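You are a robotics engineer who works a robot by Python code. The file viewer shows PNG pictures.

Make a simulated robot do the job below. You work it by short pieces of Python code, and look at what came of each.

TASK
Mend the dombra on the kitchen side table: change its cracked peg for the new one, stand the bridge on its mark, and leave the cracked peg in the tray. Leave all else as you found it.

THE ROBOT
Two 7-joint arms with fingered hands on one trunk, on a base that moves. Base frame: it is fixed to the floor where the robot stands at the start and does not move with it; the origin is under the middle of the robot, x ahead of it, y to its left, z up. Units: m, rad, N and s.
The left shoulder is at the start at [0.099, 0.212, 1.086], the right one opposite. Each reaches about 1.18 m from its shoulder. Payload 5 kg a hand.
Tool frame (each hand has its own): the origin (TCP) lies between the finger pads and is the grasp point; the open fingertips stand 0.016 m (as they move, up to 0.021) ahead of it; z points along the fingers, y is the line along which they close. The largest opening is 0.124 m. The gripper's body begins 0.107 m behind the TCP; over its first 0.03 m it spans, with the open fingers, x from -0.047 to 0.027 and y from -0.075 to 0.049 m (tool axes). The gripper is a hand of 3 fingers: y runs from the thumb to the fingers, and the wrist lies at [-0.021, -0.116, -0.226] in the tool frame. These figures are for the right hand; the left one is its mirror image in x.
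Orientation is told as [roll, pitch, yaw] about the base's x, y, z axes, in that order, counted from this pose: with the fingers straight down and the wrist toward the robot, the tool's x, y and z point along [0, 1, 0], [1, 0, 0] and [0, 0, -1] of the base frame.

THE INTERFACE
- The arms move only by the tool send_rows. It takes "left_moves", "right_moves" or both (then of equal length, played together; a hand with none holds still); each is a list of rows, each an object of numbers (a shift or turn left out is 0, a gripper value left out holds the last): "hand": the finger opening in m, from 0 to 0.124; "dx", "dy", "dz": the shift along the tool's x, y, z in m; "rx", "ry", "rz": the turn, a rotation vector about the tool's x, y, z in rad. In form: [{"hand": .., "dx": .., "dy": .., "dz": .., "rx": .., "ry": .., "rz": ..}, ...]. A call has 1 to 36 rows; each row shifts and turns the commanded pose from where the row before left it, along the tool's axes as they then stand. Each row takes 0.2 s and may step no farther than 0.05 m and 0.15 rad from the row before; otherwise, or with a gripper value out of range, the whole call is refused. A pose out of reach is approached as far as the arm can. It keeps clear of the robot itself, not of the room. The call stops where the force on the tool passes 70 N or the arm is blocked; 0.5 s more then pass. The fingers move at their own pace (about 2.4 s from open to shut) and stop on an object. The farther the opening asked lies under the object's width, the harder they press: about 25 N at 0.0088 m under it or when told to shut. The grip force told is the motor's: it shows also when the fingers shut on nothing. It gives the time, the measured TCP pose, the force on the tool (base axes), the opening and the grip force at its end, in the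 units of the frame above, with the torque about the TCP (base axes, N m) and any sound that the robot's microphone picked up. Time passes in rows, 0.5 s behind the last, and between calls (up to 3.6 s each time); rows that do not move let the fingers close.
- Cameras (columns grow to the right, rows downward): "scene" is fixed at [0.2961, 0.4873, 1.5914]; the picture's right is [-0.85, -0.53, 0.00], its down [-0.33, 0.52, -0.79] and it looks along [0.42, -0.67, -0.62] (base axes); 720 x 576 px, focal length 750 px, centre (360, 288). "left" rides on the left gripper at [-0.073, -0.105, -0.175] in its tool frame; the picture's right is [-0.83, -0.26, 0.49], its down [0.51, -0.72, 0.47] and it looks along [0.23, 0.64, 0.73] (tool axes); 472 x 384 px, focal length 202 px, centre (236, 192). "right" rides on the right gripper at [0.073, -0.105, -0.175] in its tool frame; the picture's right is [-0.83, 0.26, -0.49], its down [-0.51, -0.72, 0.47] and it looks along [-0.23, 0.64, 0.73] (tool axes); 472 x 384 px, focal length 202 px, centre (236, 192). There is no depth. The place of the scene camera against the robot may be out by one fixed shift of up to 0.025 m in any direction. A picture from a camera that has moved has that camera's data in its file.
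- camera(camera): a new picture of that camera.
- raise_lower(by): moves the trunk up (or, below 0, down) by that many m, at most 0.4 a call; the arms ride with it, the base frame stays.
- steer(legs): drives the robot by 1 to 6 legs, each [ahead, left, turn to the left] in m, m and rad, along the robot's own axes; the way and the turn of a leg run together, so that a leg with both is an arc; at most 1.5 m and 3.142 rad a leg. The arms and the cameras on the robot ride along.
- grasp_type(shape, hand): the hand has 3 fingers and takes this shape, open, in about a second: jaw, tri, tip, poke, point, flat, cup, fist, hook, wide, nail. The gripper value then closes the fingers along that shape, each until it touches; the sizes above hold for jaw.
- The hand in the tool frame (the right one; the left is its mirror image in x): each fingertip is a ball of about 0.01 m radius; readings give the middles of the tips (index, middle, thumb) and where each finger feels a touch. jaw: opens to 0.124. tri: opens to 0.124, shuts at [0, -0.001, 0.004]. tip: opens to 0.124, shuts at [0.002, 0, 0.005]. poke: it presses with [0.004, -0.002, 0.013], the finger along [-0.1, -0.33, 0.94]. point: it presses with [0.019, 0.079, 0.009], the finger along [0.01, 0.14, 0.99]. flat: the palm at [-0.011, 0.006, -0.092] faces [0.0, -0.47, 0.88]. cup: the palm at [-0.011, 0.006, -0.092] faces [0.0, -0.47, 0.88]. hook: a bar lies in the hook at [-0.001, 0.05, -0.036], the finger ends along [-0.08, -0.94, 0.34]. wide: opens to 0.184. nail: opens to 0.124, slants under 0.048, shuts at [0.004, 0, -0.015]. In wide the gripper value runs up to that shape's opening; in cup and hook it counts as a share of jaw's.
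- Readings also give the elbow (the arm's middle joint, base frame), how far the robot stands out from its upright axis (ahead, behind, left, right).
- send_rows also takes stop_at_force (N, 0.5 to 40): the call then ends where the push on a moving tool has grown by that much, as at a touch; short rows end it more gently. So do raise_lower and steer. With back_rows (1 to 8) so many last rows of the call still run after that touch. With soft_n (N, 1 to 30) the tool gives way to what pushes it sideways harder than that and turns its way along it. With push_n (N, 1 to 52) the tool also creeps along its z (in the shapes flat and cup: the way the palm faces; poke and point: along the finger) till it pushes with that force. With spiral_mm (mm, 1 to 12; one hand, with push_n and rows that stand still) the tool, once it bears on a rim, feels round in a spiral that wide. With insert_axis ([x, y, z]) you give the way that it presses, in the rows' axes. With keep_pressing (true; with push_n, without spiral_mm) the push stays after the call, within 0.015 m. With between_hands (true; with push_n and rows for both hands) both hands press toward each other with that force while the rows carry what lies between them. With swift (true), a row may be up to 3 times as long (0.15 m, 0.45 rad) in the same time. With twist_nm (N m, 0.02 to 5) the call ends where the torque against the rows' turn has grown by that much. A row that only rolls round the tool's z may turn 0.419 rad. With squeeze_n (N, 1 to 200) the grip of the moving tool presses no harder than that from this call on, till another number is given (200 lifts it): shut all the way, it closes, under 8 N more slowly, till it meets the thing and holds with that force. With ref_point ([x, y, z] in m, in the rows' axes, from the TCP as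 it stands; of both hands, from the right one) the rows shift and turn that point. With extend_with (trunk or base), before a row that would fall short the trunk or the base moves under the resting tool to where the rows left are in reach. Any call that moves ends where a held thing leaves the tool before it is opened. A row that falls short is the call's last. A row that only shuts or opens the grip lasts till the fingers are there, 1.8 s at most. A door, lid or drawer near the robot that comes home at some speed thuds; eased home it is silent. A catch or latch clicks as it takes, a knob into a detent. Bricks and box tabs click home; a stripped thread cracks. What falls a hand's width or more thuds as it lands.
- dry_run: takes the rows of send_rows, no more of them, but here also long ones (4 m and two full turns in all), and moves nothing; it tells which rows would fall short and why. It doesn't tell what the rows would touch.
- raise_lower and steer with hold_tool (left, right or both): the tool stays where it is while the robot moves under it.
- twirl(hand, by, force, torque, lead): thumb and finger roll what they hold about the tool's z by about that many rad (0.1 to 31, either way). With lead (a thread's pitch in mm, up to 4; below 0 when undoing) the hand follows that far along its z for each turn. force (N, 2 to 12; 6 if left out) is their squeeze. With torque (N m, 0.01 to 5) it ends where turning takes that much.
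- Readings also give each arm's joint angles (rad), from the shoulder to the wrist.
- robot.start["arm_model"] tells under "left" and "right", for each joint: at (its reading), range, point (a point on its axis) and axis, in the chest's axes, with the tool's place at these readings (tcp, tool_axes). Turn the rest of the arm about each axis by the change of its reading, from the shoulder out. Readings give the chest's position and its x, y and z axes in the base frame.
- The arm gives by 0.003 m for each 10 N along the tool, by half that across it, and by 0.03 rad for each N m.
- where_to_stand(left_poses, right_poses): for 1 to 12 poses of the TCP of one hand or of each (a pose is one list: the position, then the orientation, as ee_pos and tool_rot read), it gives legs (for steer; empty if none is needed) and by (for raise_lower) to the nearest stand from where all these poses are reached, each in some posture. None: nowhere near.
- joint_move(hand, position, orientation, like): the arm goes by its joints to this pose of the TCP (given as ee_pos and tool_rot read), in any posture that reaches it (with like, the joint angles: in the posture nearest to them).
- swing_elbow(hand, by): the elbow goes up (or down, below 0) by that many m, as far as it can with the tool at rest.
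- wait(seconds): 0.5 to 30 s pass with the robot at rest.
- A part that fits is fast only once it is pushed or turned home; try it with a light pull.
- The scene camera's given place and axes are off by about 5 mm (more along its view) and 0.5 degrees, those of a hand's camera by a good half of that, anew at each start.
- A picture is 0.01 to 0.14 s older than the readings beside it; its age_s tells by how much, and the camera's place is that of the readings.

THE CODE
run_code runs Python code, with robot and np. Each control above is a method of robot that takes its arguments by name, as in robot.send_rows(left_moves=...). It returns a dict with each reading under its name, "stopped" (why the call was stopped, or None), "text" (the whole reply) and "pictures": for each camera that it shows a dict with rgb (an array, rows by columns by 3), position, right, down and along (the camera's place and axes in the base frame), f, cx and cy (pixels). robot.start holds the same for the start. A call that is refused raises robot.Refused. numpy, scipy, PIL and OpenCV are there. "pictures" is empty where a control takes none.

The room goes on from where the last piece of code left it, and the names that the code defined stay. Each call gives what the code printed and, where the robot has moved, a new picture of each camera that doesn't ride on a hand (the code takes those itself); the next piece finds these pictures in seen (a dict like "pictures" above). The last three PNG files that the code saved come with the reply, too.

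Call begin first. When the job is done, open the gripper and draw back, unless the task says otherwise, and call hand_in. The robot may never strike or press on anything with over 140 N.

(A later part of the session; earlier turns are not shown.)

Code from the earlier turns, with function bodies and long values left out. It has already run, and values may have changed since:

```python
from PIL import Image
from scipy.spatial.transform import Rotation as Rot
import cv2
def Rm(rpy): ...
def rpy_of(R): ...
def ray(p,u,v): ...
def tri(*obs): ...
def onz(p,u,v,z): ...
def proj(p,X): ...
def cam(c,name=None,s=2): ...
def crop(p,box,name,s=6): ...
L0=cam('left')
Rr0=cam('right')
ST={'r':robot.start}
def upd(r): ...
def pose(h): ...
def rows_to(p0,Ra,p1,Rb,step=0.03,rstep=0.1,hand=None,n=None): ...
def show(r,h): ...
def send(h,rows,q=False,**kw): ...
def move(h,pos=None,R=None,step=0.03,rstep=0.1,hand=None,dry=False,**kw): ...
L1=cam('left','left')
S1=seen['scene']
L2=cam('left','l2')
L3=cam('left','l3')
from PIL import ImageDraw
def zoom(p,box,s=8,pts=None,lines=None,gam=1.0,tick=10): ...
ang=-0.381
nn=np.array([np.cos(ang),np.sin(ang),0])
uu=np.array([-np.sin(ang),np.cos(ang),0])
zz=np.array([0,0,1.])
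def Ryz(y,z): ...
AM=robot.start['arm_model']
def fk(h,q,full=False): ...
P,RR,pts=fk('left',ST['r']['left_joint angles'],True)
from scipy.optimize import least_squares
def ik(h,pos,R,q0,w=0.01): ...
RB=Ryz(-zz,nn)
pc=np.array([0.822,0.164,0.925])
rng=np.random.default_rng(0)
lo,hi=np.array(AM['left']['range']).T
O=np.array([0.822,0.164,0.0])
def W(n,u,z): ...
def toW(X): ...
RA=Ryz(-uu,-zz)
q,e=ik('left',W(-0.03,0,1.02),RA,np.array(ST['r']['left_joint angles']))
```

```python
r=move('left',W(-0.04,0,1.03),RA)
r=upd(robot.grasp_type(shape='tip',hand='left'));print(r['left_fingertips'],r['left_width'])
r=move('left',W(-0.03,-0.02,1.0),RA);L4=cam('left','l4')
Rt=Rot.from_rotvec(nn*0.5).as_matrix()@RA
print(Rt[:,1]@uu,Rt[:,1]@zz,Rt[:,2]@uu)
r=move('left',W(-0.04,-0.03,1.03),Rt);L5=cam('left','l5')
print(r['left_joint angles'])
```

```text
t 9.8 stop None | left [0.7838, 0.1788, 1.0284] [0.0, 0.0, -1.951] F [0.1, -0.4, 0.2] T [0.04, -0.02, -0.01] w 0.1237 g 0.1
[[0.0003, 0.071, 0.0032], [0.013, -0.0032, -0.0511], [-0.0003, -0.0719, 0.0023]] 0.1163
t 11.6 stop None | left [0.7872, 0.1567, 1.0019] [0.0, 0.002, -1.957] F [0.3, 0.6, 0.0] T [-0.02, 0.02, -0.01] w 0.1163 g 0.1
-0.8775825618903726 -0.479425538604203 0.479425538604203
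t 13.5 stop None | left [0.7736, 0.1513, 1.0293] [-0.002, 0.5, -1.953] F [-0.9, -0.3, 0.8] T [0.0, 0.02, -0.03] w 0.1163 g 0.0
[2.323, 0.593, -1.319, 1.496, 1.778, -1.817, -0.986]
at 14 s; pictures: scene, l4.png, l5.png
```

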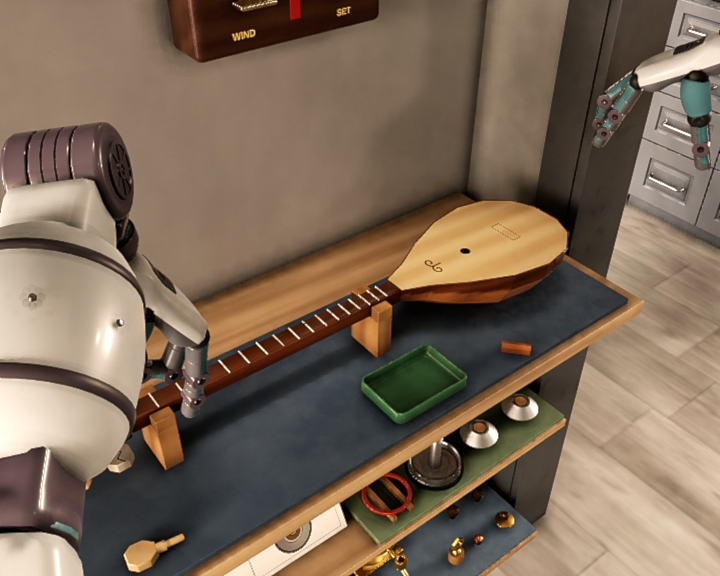

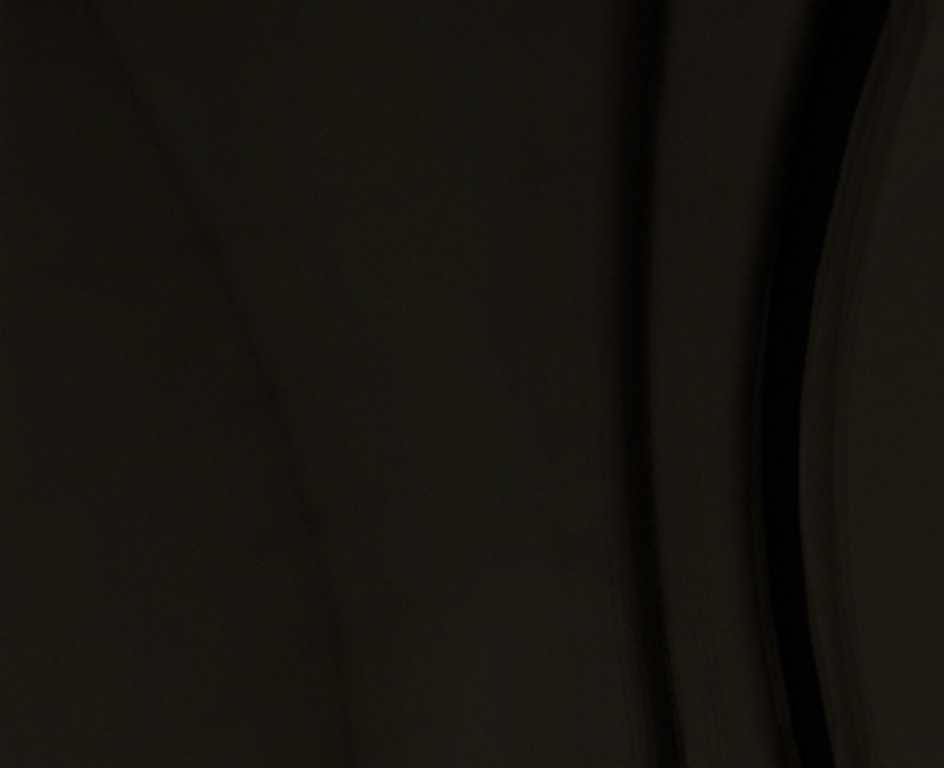

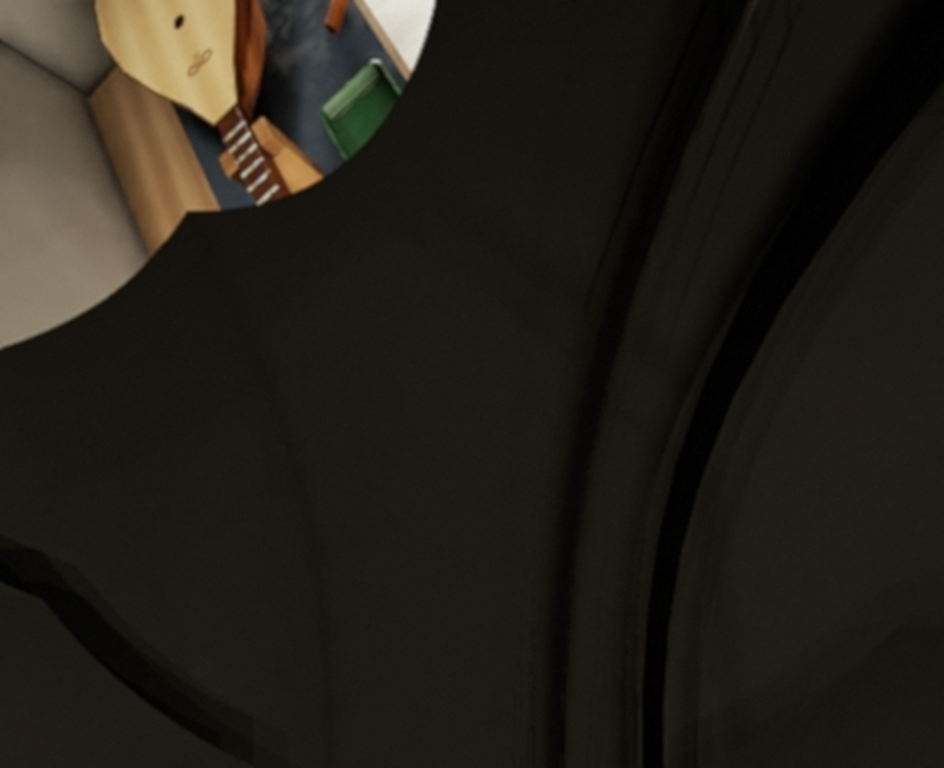

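```python
def Rtilt(tau,roll=0.0):
    R=Ryz(-uu,np.sin(tau)*nn-np.cos(tau)*zz)
    return Rot.from_rotvec(nn*roll).as_matrix()@R
r=move('left',W(-0.04,-0.01,1.02),Rtilt(0.8));L4=cam('left','l4');print(r['left_joint angles'],toW(r['left_elbow']))
r=move('left',W(-0.05,0.0,0.97),Rtilt(0.9));L5=cam('left','l5');print(r['left_joint angles'],toW(r['left_elbow']))
```

```text
t 18.0 stop None | left [0.78, 0.1707, 1.0206] [0.802, 0.002, -1.949] F [0.0, -0.9, 0.5] T [0.04, 0.03, -0.02] w 0.1163 g 0.0
[1.916, 1.0, -0.955, 1.855, 1.894, -1.056, -1.459] [-0.5748  0.2405  1.024 ]
t 19.3 stop None | left [0.776, 0.1822, 0.97] [0.899, -0.001, -1.946] F [0.9, -0.4, -0.7] T [0.0, -0.02, 0.01] w 0.1163 g 0.1
[1.798, 1.077, -0.953, 1.923, 1.89, -0.895, -1.585] [-0.6146  0.2445  1.0012]
at 19 s; pictures: scene, l4.png, l5.png
```

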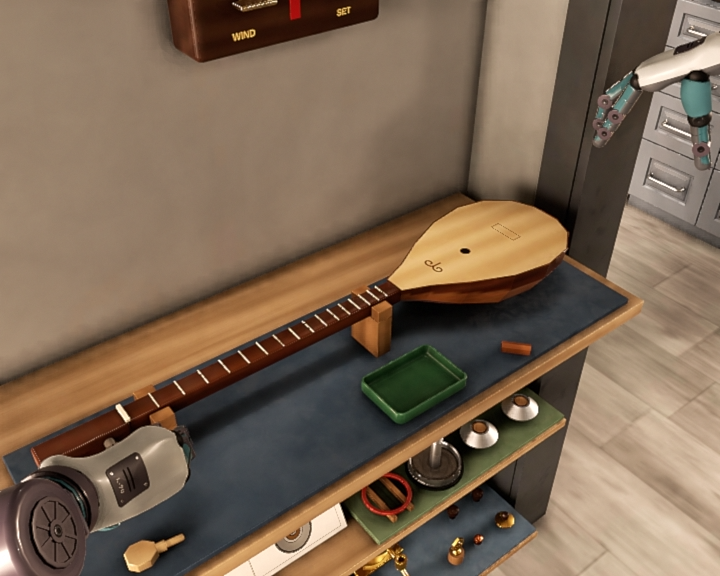

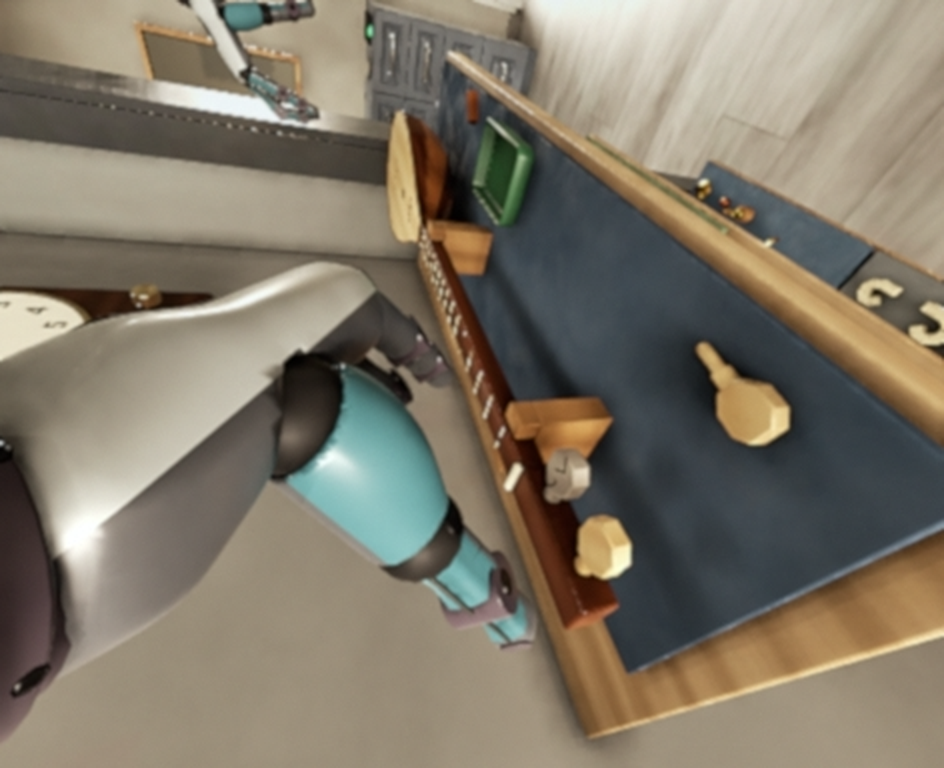

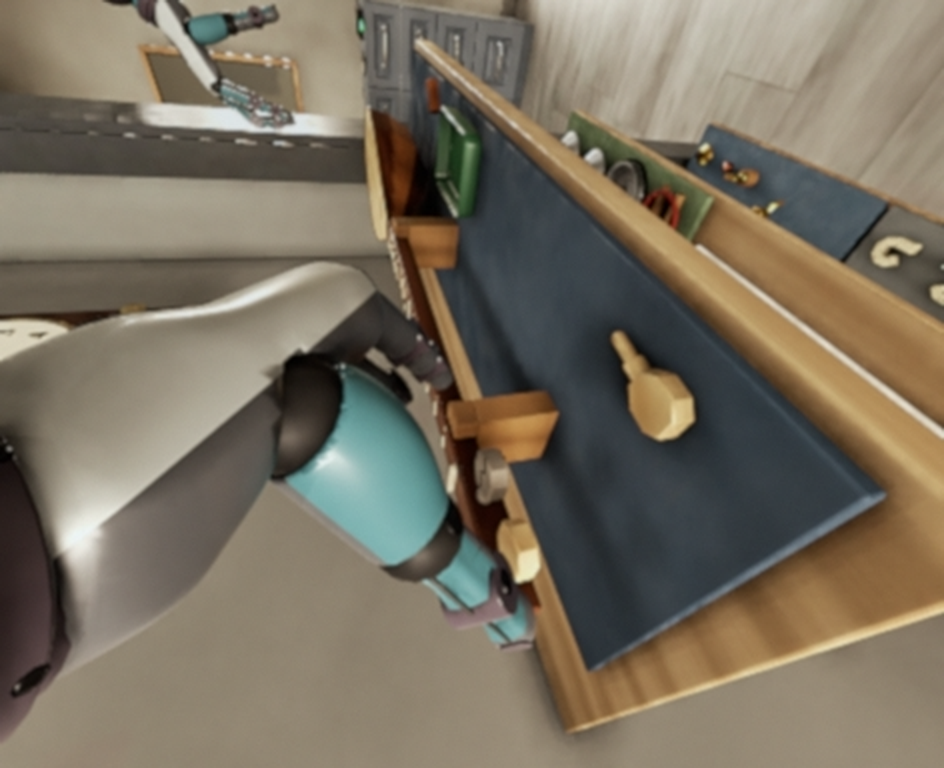

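```python
zoom(L4,(240,155,410,345),6).save('a.png')
zoom(L5,(210,155,360,345),6).save('b.png')
zoom(S1,(20,380,200,576),5,gam=0.6).save('c.png')
```

```text
at 19 s; pictures: a.png, b.png, c.png
```

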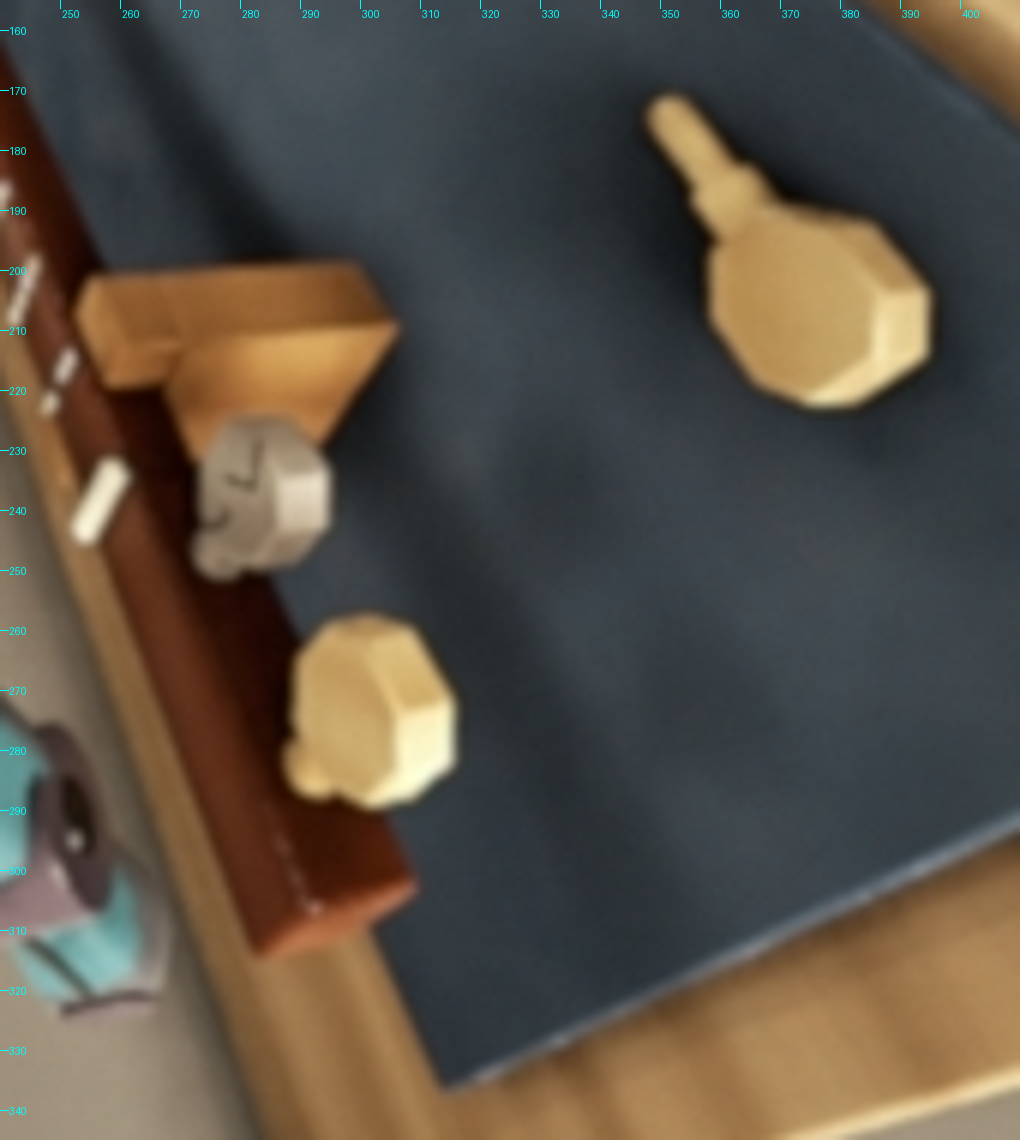

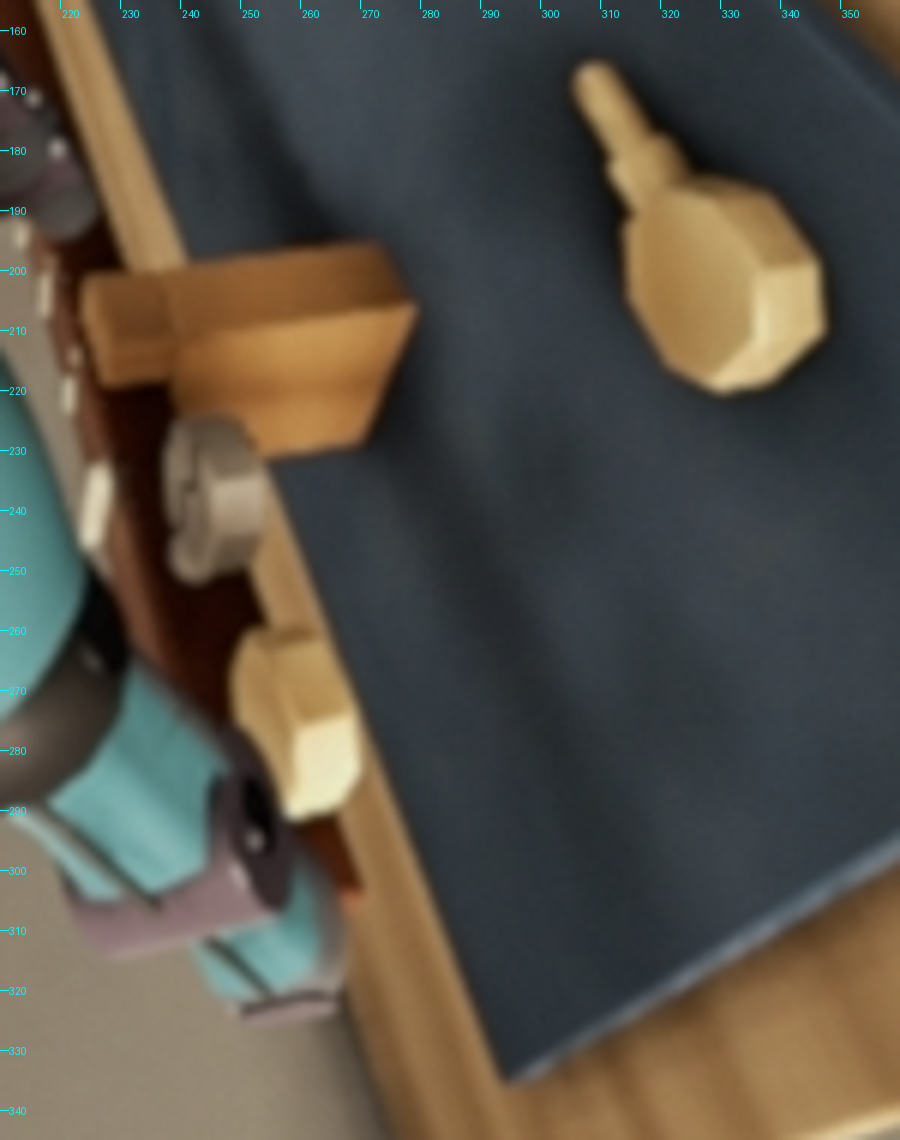

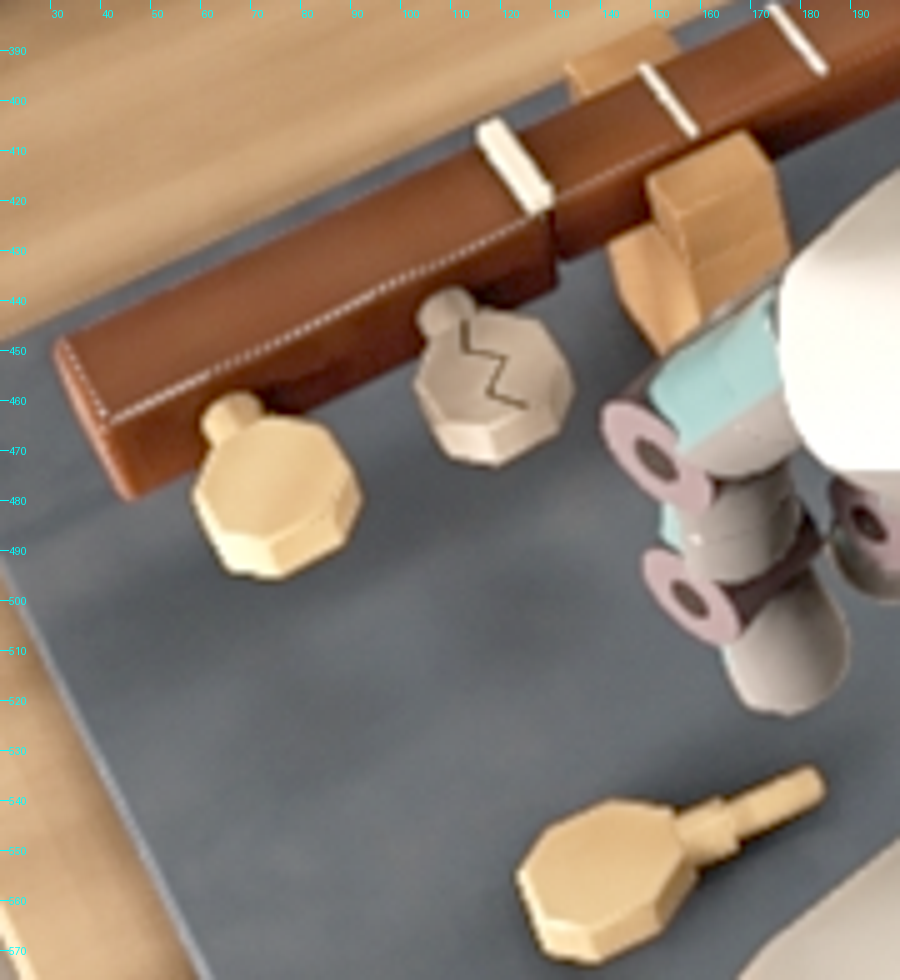

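```python
V={'L1':(L1,'left'),'L2':(L2,'left'),'L3':(L3,'left'),'L4':(L4,'left'),'L5':(L5,'left'),'L0':(L0,'left'),'S':(S1,'scene'),'R0':(Rr0,'right')}
OBS={
'nut':{'L3':(251,106.7),'L2':(254.3,144.9),'S':(123,413),'L4':(256.7,238.5),'L5':(226.2,239.5),'L1':(264,124)},
'f1':{'L3':(273,91.6),'L2':(273.3,133),'S':(153.6,399.8),'L4':(249.7,219.2)},
'f2':{'L3':(293,77.4),'L2':(290.3,121.6),'S':(179.6,387.6)},
'rp':{'L3':(283.9,137),'L2':(289.3,175.6),'L4':(306.8,209.3),'L5':(279.7,205.8),'L1':(287.3,154),'S':(167.5,470)},
'rm':{'L3':(295.6,129.3),'L2':(300.4,168.7),'L4':(299.5,198.7),'L5':(273,195.5),'L1':(297,150.6),'S':(184,461)},
'matb':{'L3':(192.1,129.3),'L4':(314.2,336.7),'L5':(294.5,335.3),'S':(3.5,456.5)},
'matf':{'L5':(442,247.5),'L3':(250.5,240),'L2':(247,275),'L1':(234.5,213.5)},
'tabb':{'L4':(295.5,369),'L5':(285.5,365.5),'L3':(166,97),'L1':(234,113)},
'ntip':{'L3':(300.4,189.4),'L2':(301.7,221.9),'S':(183.4,536.6),'L4':(350.3,172.5),'L5':(308.3,167),'L1':(279.5,189)},
'nc':{'L3':(274,200.9),'L2':(274.9,233),'S':(141.2,556.2),'L4':(376.7,205.8),'L5':(330.7,202.5),'L1':(259,191.3)},
'gc':{'L3':(226.6,161.1),'S':(75.4,479.2),'L4':(302.3,273.5),'L1':(237.2,152)},
'cc':{'L3':(252.4,143.3),'L2':(253.6,174),'S':(118.8,457.4),'L4':(284,237.2),'L5':(245.7,237.3),'L1':(256.2,146)},
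'htf':{'S':(41.6,464),'L4':(292.7,307)},'htb':{'S':(32,448),'L4':(283.3,314.5)},'hbf':{'S':(46,480),'L4':(309.7,303)},
'bridge':{'L4':(236.5,52.5),'L5':(216,47.5),'S':(516,348.5),'R0':(59,171.5)},
'mark':{'S':(505.8,231.8),'R0':(173,159)},'hole':{'S':(465.2,251),'R0':(142.5,126.2)},
'orn':{'L0':(411,163),'R0':(120,103),'S':(433.5,266)},
}
def corr(p,c):
    A=np.array([p['right'],p['down'],p['along']]).T
    U,_,Vt=np.linalg.svd(A);A=U@Vt
    B=A@Rot.from_rotvec(c[3:6]).as_matrix()
    q=dict(p);q['position']=np.array(p['position'])+A@c[:3];q['right'],q['down'],q['along']=B.T;return q
def BA(V,OBS):
    names=list(OBS);vn=list(V);cs=['left','right','scene']
    X0=np.array([tri(*[(V[v][0],*OBS[k][v]) for v in OBS[k]])[0] for k in names])
    sig={'left':[.003]*3+[.005]*3,'right':[.003]*3+[.005]*3,'scene':[.015]*3+[.009]*3}
    def un(x): return {c:x[6*i:6*i+6] for i,c in enumerate(cs)},x[18:18+6*len(vn)].reshape(-1,6),x[18+6*len(vn):].reshape(-1,3)
    def f(x,pr=False):
        C,E,X=un(x);res=[]
        P={v:corr(V[v][0],C[V[v][1]]+(E[i] if V[v][1]!='scene' else 0)) for i,v in enumerate(vn)}
        for k,Xk in zip(names,X):
            e=[(proj(P[v],Xk)-OBS[k][v]) for v in OBS[k]]
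            if pr: print(k,toW(Xk),{v:np.round(a,1).tolist() for v,a in zip(OBS[k],e)})
            res+=[a/0.5 for a in e]
        res+=[C[c]/sig[c] for c in cs]+[(E/([.0004]*3+[.0015]*3)).ravel()]
        return np.concatenate(res)
    s=least_squares(f,np.r_[np.zeros(18+6*len(vn)),X0.ravel()],loss='soft_l1',x_scale=0.001)
    f(s.x,True);C,E,X=un(s.x);print({c:C[c].round(4) for c in C})
    return C,dict(zip(names,X))
CAL,PT=BA(V,OBS)
```

```text
nut [ 0.0283 -0.0364  0.9589] {'L3': [0.1, -0.0], 'L2': [-0.0, -0.1], 'S': [0.1, 0.3], 'L4': [-0.1, 0.4], 'L5': [0.1, -0.2], 'L1': [-0.2, -0.4]}
f1 [ 0.0291 -0.0733  0.9573] {'L3': [-0.1, -0.1], 'L2': [-0.2, -0.1], 'S': [0.1, 0.1], 'L4': [0.1, -0.2]}
f2 [ 0.029  -0.1058  0.9575] {'L3': [0.1, -0.2], 'L2': [-0.2, -0.1], 'S': [-0.0, 0.3]}
rp [-0.0012 -0.0614  0.8703] {'L3': [0.2, -0.1], 'L2': [0.5, -0.0], 'L4': [-0.0, -0.2], 'L5': [-0.1, 0.2], 'L1': [0.2, 0.1], 'S': [-0.8, 0.1]}
rm [-0.0009 -0.0844  0.8715] {'L3': [-0.2, -0.0], 'L2': [-0.0, 0.1], 'L4': [0.0, -0.1], 'L5': [0.3, -0.2], 'L1': [-0.3, 0.4], 'S': [0.1, -0.6]}
matb [0.1353 0.0898 0.8682] {'L3': [-0.0, -0.3], 'L4': [0.1, 0.0], 'L5': [-0.2, -0.1], 'S': [-0.1, 0.2]}
matf [-0.1335  0.0839  0.8618] {'L5': [-0.0, 0.1], 'L3': [-0.2, 0.4], 'L2': [1.9, -0.3], 'L1': [-0.1, 0.1]}
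tabb [0.2818 0.1245 0.8491] {'L4': [-0.1, -0.2], 'L5': [0.1, 0.1], 'L3': [-1.2, 0.1], 'L1': [0.6, 0.3]}
ntip [-0.1001 -0.0372  0.877 ] {'L3': [0.3, -0.1], 'L2': [-0.1, 0.3], 'S': [0.5, -0.6], 'L4': [0.5, 0.0], 'L5': [-0.0, 0.3], 'L1': [-0.8, 0.0]}
nc [-0.095   0.0103  0.8761] {'L3': [0.1, 0.0], 'L2': [0.0, 0.1], 'S': [-0.3, -0.1], 'L4': [0.0, 0.3], 'L5': [-0.1, -0.3], 'L1': [0.4, 0.3]}
gc [-0.0167  0.0376  0.9439] {'L3': [0.0, 0.0], 'S': [0.1, 0.1], 'L4': [-0.2, 0.2], 'L1': [0.2, 0.2]}
cc [-0.0155 -0.0106  0.944 ] {'L3': [0.1, -0.1], 'L2': [-0.3, 0.1], 'S': [-0.1, -0.0], 'L4': [-0.1, -0.3], 'L5': [0.4, -0.1], 'L1': [-0.3, -0.4]}
htf [0.0169 0.0606 0.952 ] {'S': [-0.2, 0.0], 'L4': [-0.0, -0.2]}
htb [0.0433 0.0619 0.9533] {'S': [0.1, -0.0], 'L4': [0.0, 0.1]}
hbf [0.0109 0.0624 0.9327] {'S': [0.1, -0.0], 'L4': [-0.0, 0.1]}
bridge [-0.0981 -0.5482  0.878 ] {'L4': [-0.3, 0.1], 'L5': [0.3, 0.1], 'S': [-0.0, -0.1], 'R0': [-0.2, 0.2]}
mark [ 0.0416 -0.6535  0.9585] {'S': [0.1, 0.1], 'R0': [0.1, -0.1]}
hole [ 0.0399 -0.5681  0.9587] {'S': [-0.0, -0.0], 'R0': [-0.0, 0.0]}
orn [ 0.0386 -0.5063  0.9584] {'L0': [-0.1, 0.1], 'R0': [0.3, -0.1], 'S': [0.3, 0.0]}
{'left': array([ 0.0033,  0.0004, -0.0017,  0.001 , -0.0013,  0.0001]), 'right': array([ 0.0026,  0.0002, -0.0013, -0.0005,  0.001 ,  0.0006]), 'scene': array([ 0.0008, -0.0095,  0.0111,  0.0029,  0.0062, -0.0039])}
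at 19 s; pictures: none, as the robot has not moved
```

```python
ang=-0.3594
nn=np.array([np.cos(ang),np.sin(ang),0]);uu=np.array([-np.sin(ang),np.cos(ang),0])
O=np.r_[PT['cc'][:2],0]
def cp(p,c): return corr(p,CAL[c])
def peg_parts(c,R,d):
    a,t,lc,rc,ls,rs=d   # half flat, half thick, collar end, collar r, shank end, shank r ; R cols: axis, side, normal
    th=np.arange(8)*np.pi/4+np.pi/8;rv=a/np.cos(np.pi/8)
    head=np.array([[rv*np.cos(x),rv*np.sin(x),s*t] for s in(1,-1) for x in th])
    ph=np.arange(16)*np.pi/8
    col=np.array([[x,rc*np.cos(p),rc*np.sin(p)] for x in(a,lc) for p in ph])
    sh=np.array([[x,rs*np.cos(p),rs*np.sin(p)] for x in(lc,ls) for p in ph])
    return [P@R.T+c for P in(head,col,sh)]
def projn(p,X):
    d=X-p['position'];z=d@p['along']
    return np.c_[p['cx']+p['f']*(d@p['right'])/z,p['cy']+p['f']*(d@p['down'])/z]
from scipy.spatial import ConvexHull
def sdist(p,parts,Q):
    best=np.full(len(Q),1e9)
    for P in parts:
        H=ConvexHull(projn(p,P)).equations
        best=np.minimum(best,(Q@H[:,:2].T+H[:,2]).max(1))
    return best
def hull_lines(p,parts):
    out=[]
    for P in parts:
        v=ConvexHull(projn(p,P)).vertices;out.append(P[np.r_[v,v[0]]])
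    return out
def contour(p,seed,rad=35,thr=0.5):
    x0,y0=int(seed[0]-rad),int(seed[1]-rad);x0=max(x0,0);y0=max(y0,0)
    a=p['rgb'][y0:y0+2*rad,x0:x0+2*rad].astype(float)
    g=cv2.resize(a[...,0],None,fx=6,fy=6,interpolation=cv2.INTER_CUBIC)
    sx,sy=int((seed[0]-x0)*6),int((seed[1]-y0)*6)
    fg=np.median(g[sy-12:sy+12,sx-12:sx+12])*0.9;bg=np.percentile(g,15)
    m=(g>bg+thr*(fg-bg)).astype(np.uint8);n,lab=cv2.connectedComponents(m)
    cs,_=cv2.findContours((lab==lab[sy,sx]).astype(np.uint8),cv2.RETR_EXTERNAL,cv2.CHAIN_APPROX_NONE)
    c=max(cs,key=len)[::4,0,:];return (c+0.5)/6+[x0,y0]
def Rpeg(yaw,pitch=0,roll=0): return Rot.from_euler('xyz',[roll,pitch,yaw]).as_matrix()
vs=[(cp(V[v][0],V[v][1]),contour(V[v][0],OBS['nc'][v],46)) for v in ['L2','L3','L4','L5','S']]
d0=[.016,.006,.027,.0055,.048,.004];ax=PT['ntip']-PT['nc']
def f(x): 
    parts=peg_parts(x[:3],Rpeg(x[3]),x[4:]);return np.concatenate([sdist(p,parts,Q) for p,Q in vs])
s=least_squares(f,np.r_[PT['nc'],np.arctan2(ax[1],ax[0]),d0],loss='soft_l1',f_scale=0.5,x_scale=0.001)
NP=s.x[:3];NY=s.x[3];PD=s.x[4:];print(NP,toW(NP),NY,NY-ang,PD.round(4),np.std(s.fun))
for k in PT: print(k,toW(PT[k]))
def overlay(p,plist,box,s=6,**kw):
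    L=[]
    for parts in plist: L+=hull_lines(p,parts)
    return zoom(p,box,s,lines=L,**kw)
pl=[peg_parts(NP,Rpeg(NY),PD),peg_parts(PT['cc'],Rpeg(ang),PD),peg_parts(PT['gc'],Rpeg(ang),PD)]
overlay(cp(L4,'left'),pl,(240,155,410,345)).save('a.png')
overlay(cp(L3,'left'),pl,(185,65,315,220),7).save('b.png')
overlay(cp(S1,'scene'),pl,(20,380,200,576),5).save('c.png')
```

```text
[0.73731228 0.21012172 0.87886421] [-0.0797  0.0236  0.8789] -2.0646172853929494 -1.7052172853929495 [0.0152 0.0047 0.028  0.0053 0.0474 0.0036] 0.6271583456469731
nut [ 0.0433 -0.0268  0.9589]
f1 [ 0.0433 -0.0637  0.9573]
f2 [ 0.0425 -0.0962  0.9575]
rp [ 0.0133 -0.0512  0.8703]
rm [ 0.013  -0.0741  0.8715]
matb [0.1529 0.097  0.8682]
matf [-0.1158  0.097   0.8618]
tabb [0.3002 0.1286 0.8491]
ntip [-0.0851 -0.0248  0.877 ]
nc [-0.0789  0.0226  0.8761]
gc [-1.000e-04  4.820e-02  9.439e-01]
cc [0.    0.    0.944]
htf [0.034  0.0705 0.952 ]
htb [0.0604 0.0712 0.9533]
hbf [0.028  0.0724 0.9327]
bridge [-0.0941 -0.5358  0.878 ]
mark [ 0.0432 -0.644   0.9585]
hole [ 0.0434 -0.5586  0.9587]
orn [ 0.0434 -0.4968  0.9584]
at 19 s; pictures: a.png, b.png, c.png
```

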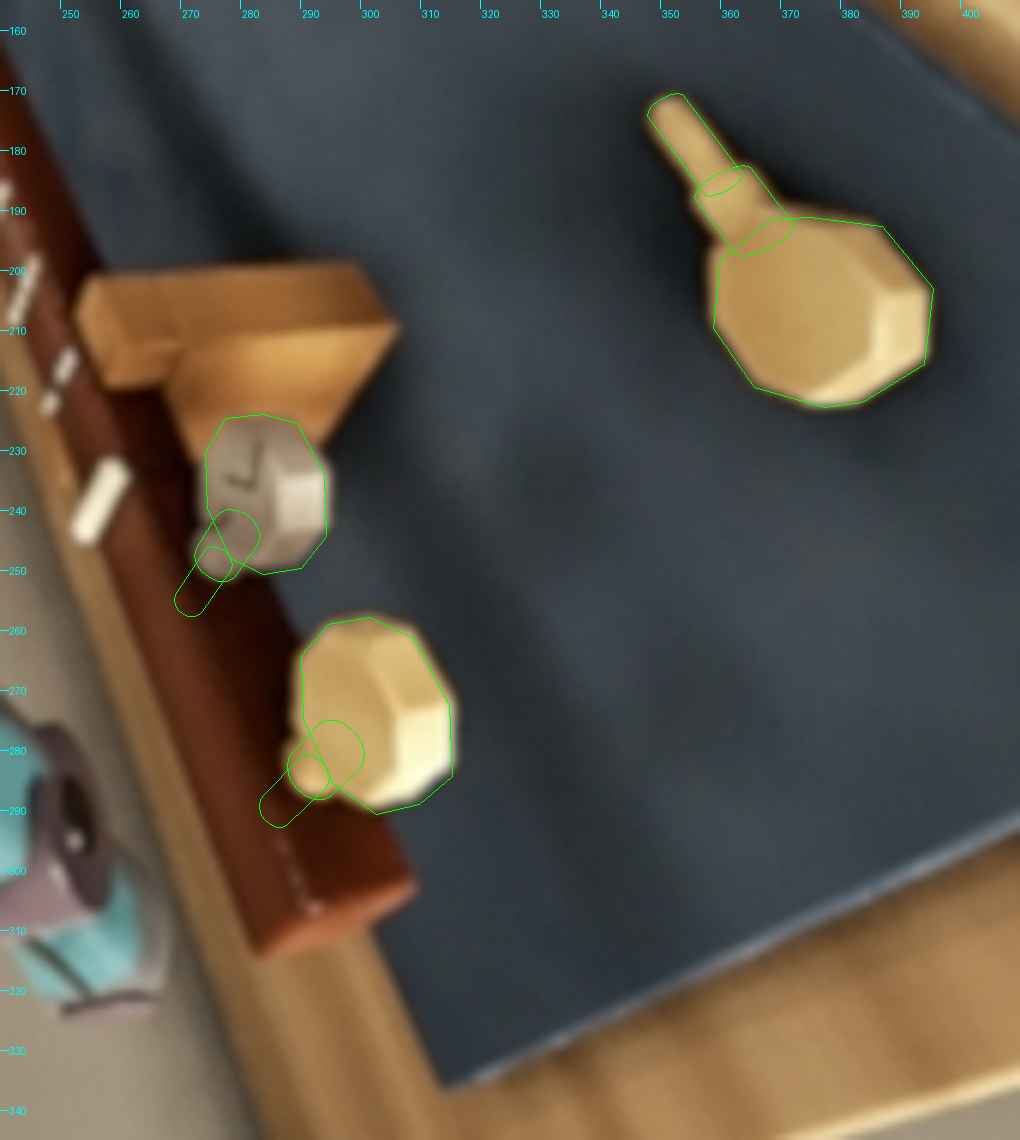

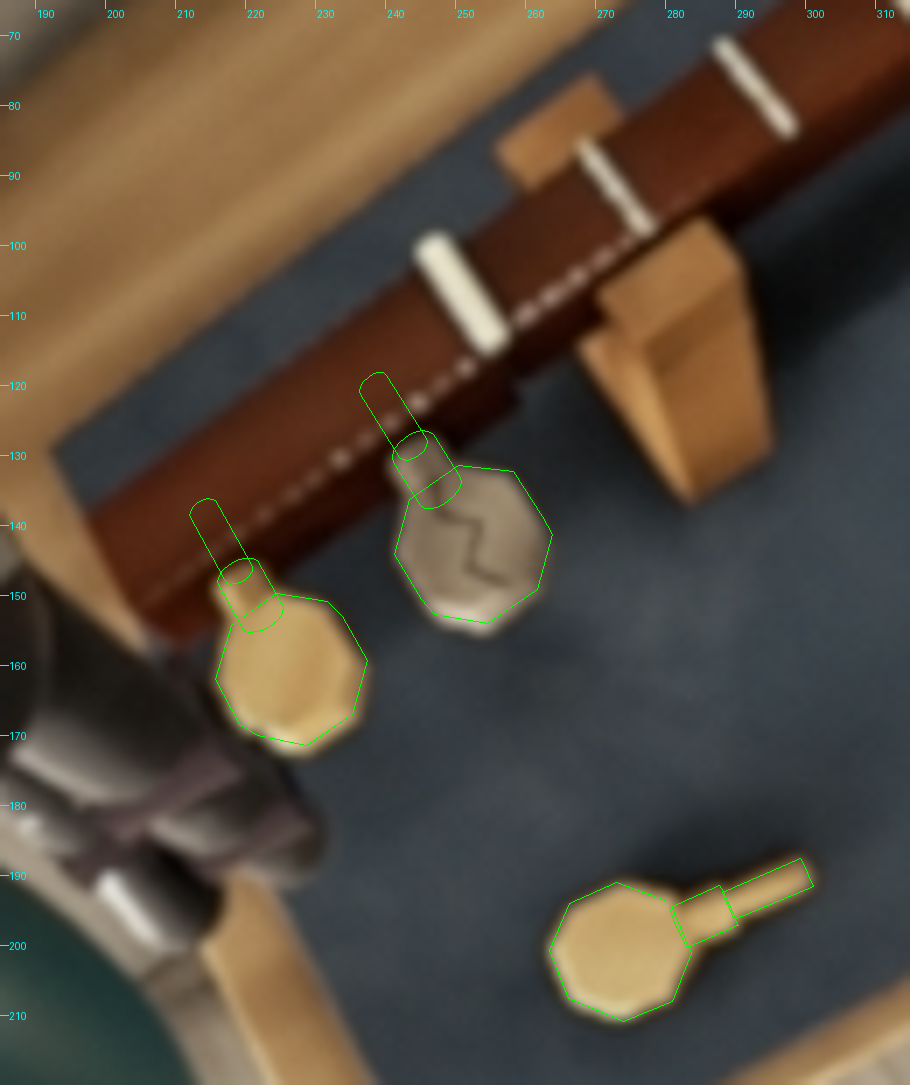

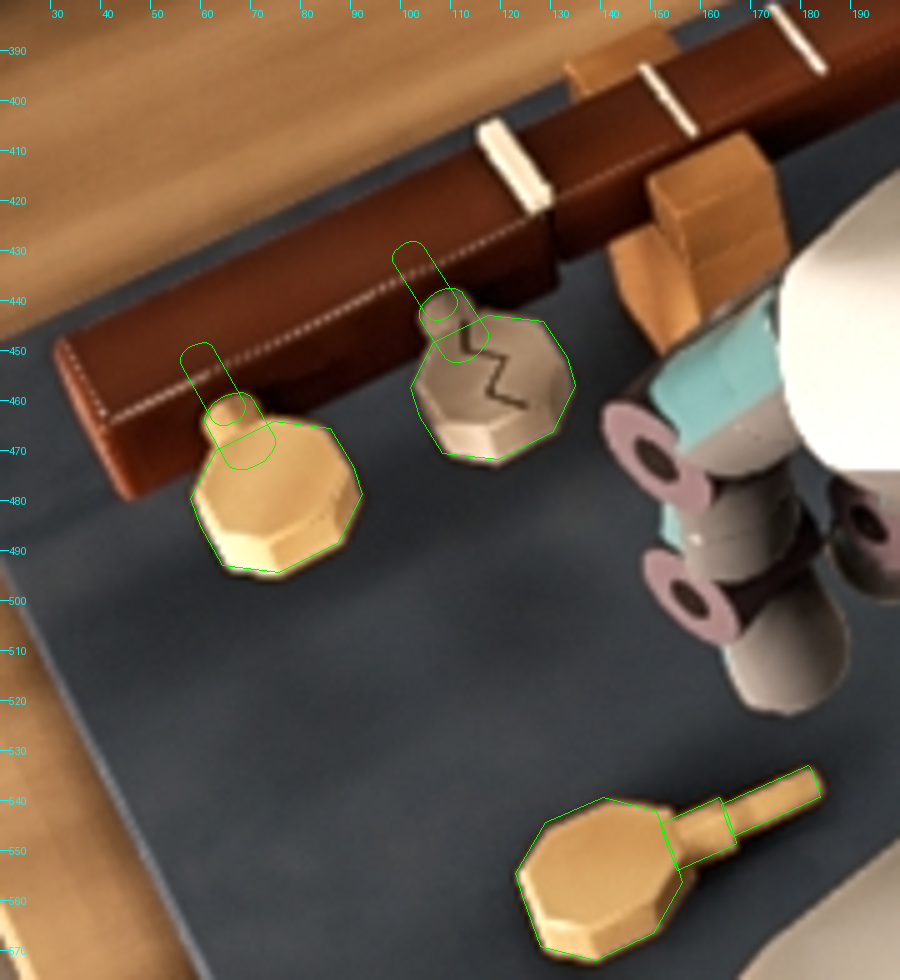

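```python
def RBt(tilt): return Ryz(-zz,np.cos(tilt)*nn-np.sin(tilt)*zz)
r=move('left',W(-0.08,0.0,1.04),Rtilt(1.0),hand=0.04)
print(r['left_fingertips'])
move('left',W(-0.08,0.0,1.04),RBt(0.14),dry=True)
q,e=ik('left',W(0,0,0.944),RBt(0.14),np.array(r['left_joint angles']));print(q.round(2),e,[toW(x) for x in fk('left',q,True)[2][3:]])
```

```text
t 22.5 stop None | left [0.7286, 0.1857, 1.039] [1.002, -0.001, -1.937] F [-0.4, 0.0, -0.5] T [0.0, 0.0, -0.01] w 0.0609 g 0.0
[[0.0003, 0.0348, 0.0048], [0.0137, -0.0047, -0.057], [0.0003, -0.0436, 0.003]]
every row is in reach
left fingertips at the last pose, as now bent (base frame): [[0.729, 0.189, 1.007], [0.672, 0.197, 1.053], [0.738, 0.186, 1.082]]
[ 1.98  0.99 -1.27  2.15  0.95 -1.17 -2.29] 0.0001298731577238999 [array([-0.5437,  0.2593,  1.0241]), array([-0.4188,  0.1868,  1.044 ]), array([-0.2072, -0.0213,  1.0902]), array([-0.1683, -0.0213,  1.0513])]
at 23 s; pictures: scene
```

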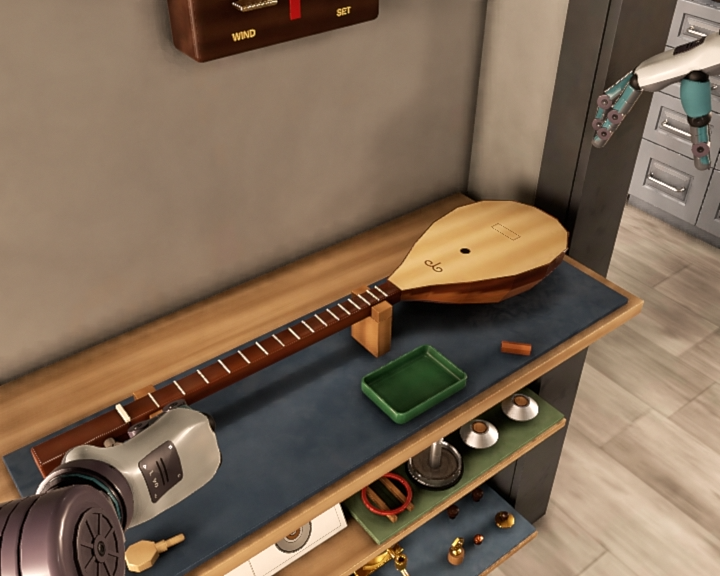

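```python
r=move('left',W(-0.08,0.0,1.04),RBt(0.14))
print(r['left_fingertips'],r['left_joint angles'],toW(r['left_elbow']))
L6=cam('left','l6')
print(toW(ST['r']['right_ee_pos']))
```

```text
t 26.7 stop None | left [0.7292, 0.1887, 1.0401] [-0.002, 1.432, 2.784] F [0.2, -0.4, 0.3] T [-0.03, 0.0, -0.03] w 0.0402 g 0.2
[[-0.0012, 0.0301, 0.0054], [0.0134, -0.0041, -0.0567], [0.0005, -0.031, 0.003]] [2.032, 1.101, -1.105, 2.304, 1.143, -1.318, -2.3] [-0.5933  0.2718  1.0558]
[-0.0617 -0.8044  1.092 ]
at 27 s; pictures: scene, l6.png
```

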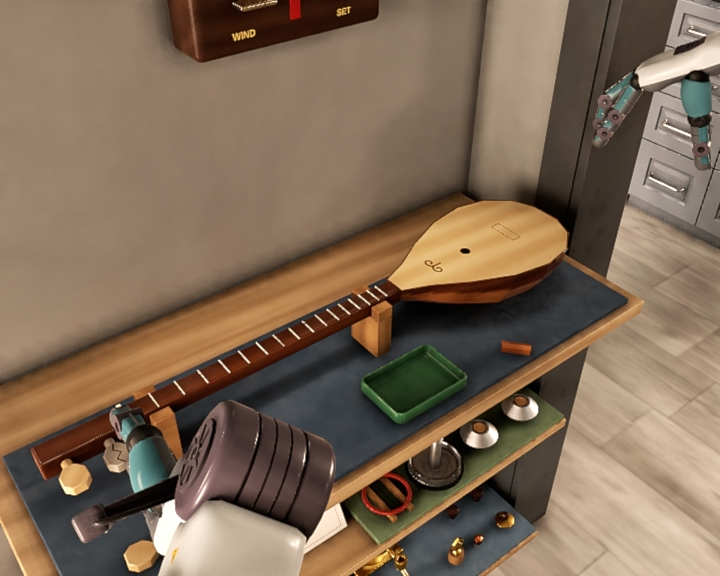

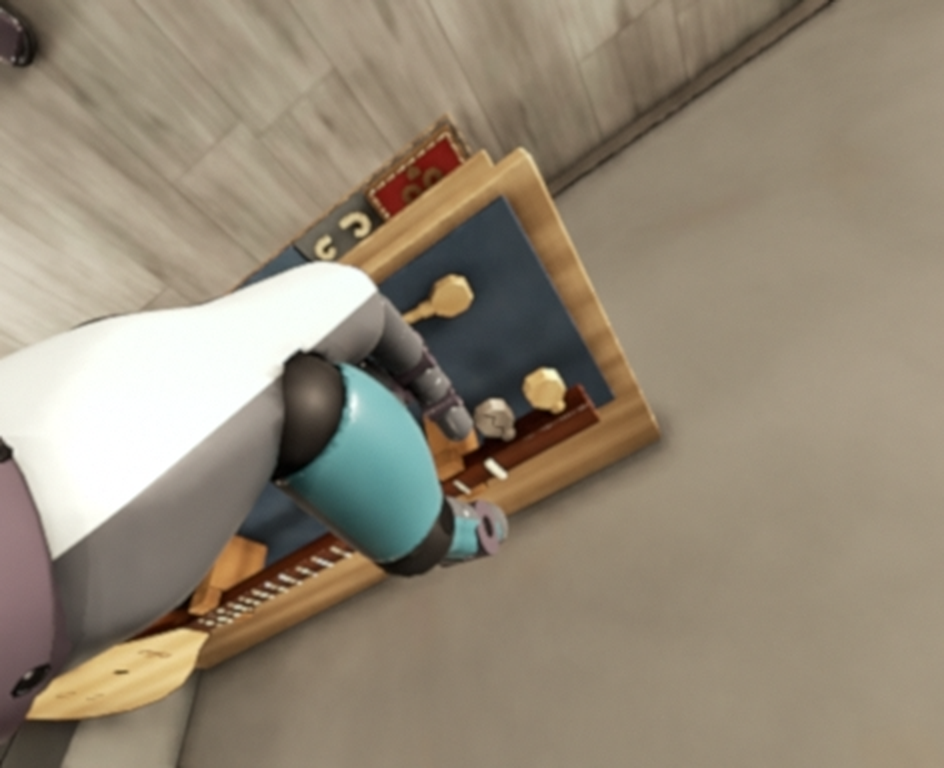

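```python
def RtiltR(tau,roll=0.0):
    return Rot.from_rotvec(nn*roll).as_matrix()@Ryz(uu,np.sin(tau)*nn-np.cos(tau)*zz)
q,e=ik('right',W(-0.03,-0.22,1.02),RtiltR(0.9),np.array(ST['r']['right_joint angles']));print(q.round(2),e,[toW(x) for x in fk('right',q,True)[2][3:]])
r=move('right',W(-0.06,-0.55,1.09))
move('right',W(-0.04,-0.24,1.04),RtiltR(0.9),dry=True)
```

```text
[-0.38  2.4   1.21  2.32  0.79 -1.01  0.41] 0.000196911015985368 [array([-0.1193, -0.7624,  1.2706]), array([-0.121 , -0.6183,  1.2482]), array([-0.1934, -0.3358,  1.1769]), array([-0.159 , -0.3026,  1.1496])]
t 29.1 stop None | right [0.5544, -0.333, 1.0908] [-0.002, 0.002, 0.002] F [-0.3, -0.3, 0.4] T [0.0, 0.0, -0.02] w 0.1237 g 0.1
every row is in reach
right fingertips at the last pose, as now bent (base frame): [[0.706, 0.016, 1.031], [0.721, 0.011, 1.05], [0.659, -0.119, 1.039]]
at 29 s; pictures: scene
```

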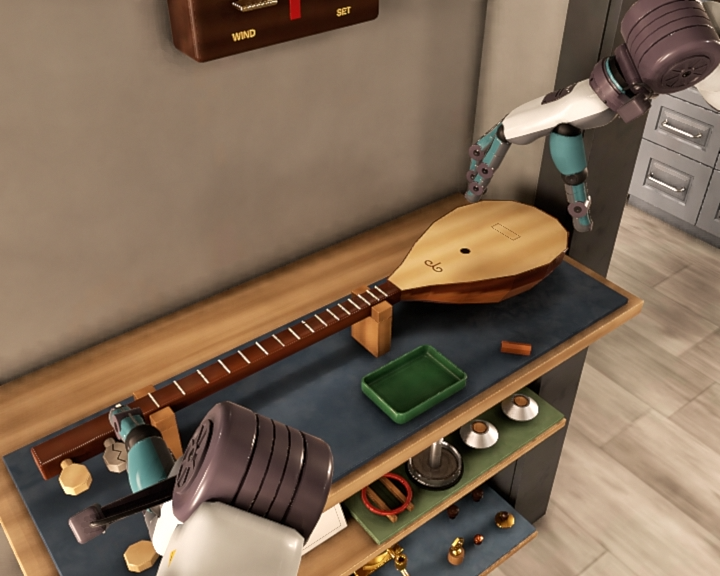

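```python
R1=cam('right','r1');S3=seen['scene']
print(ST['r']['right_joint angles'],toW(ST['r']['right_elbow']))
# floor points of the tall panel
for uv in [(535,522),(548,510)]: print(toW(onz(cp(S1,'scene'),*uv,0)))
for uv in [(328/2,612/2),(700/2,535/2)]: print(toW(onz(cp(Rr0,'right'),*uv,0)))
print('table corner',toW(onz(cp(S1,'scene'),643,302,0.865)))
zoom(R1,(130,120,300,290),6).save('a.png')
```

```text
[0.326, 1.772, 0.855, 2.318, 1.583, -1.415, 0.904] [-0.3131 -1.0083  1.1915]
[ 0.0332 -0.9091  0.    ]
[ 0.0373 -0.9616  0.    ]
[ 0.042  -0.9451  0.    ]
[ 1.4197 -2.0824  0.    ]
table corner [-0.1301 -0.7836  0.865 ]
at 29 s; pictures: r1.png, a.png
```

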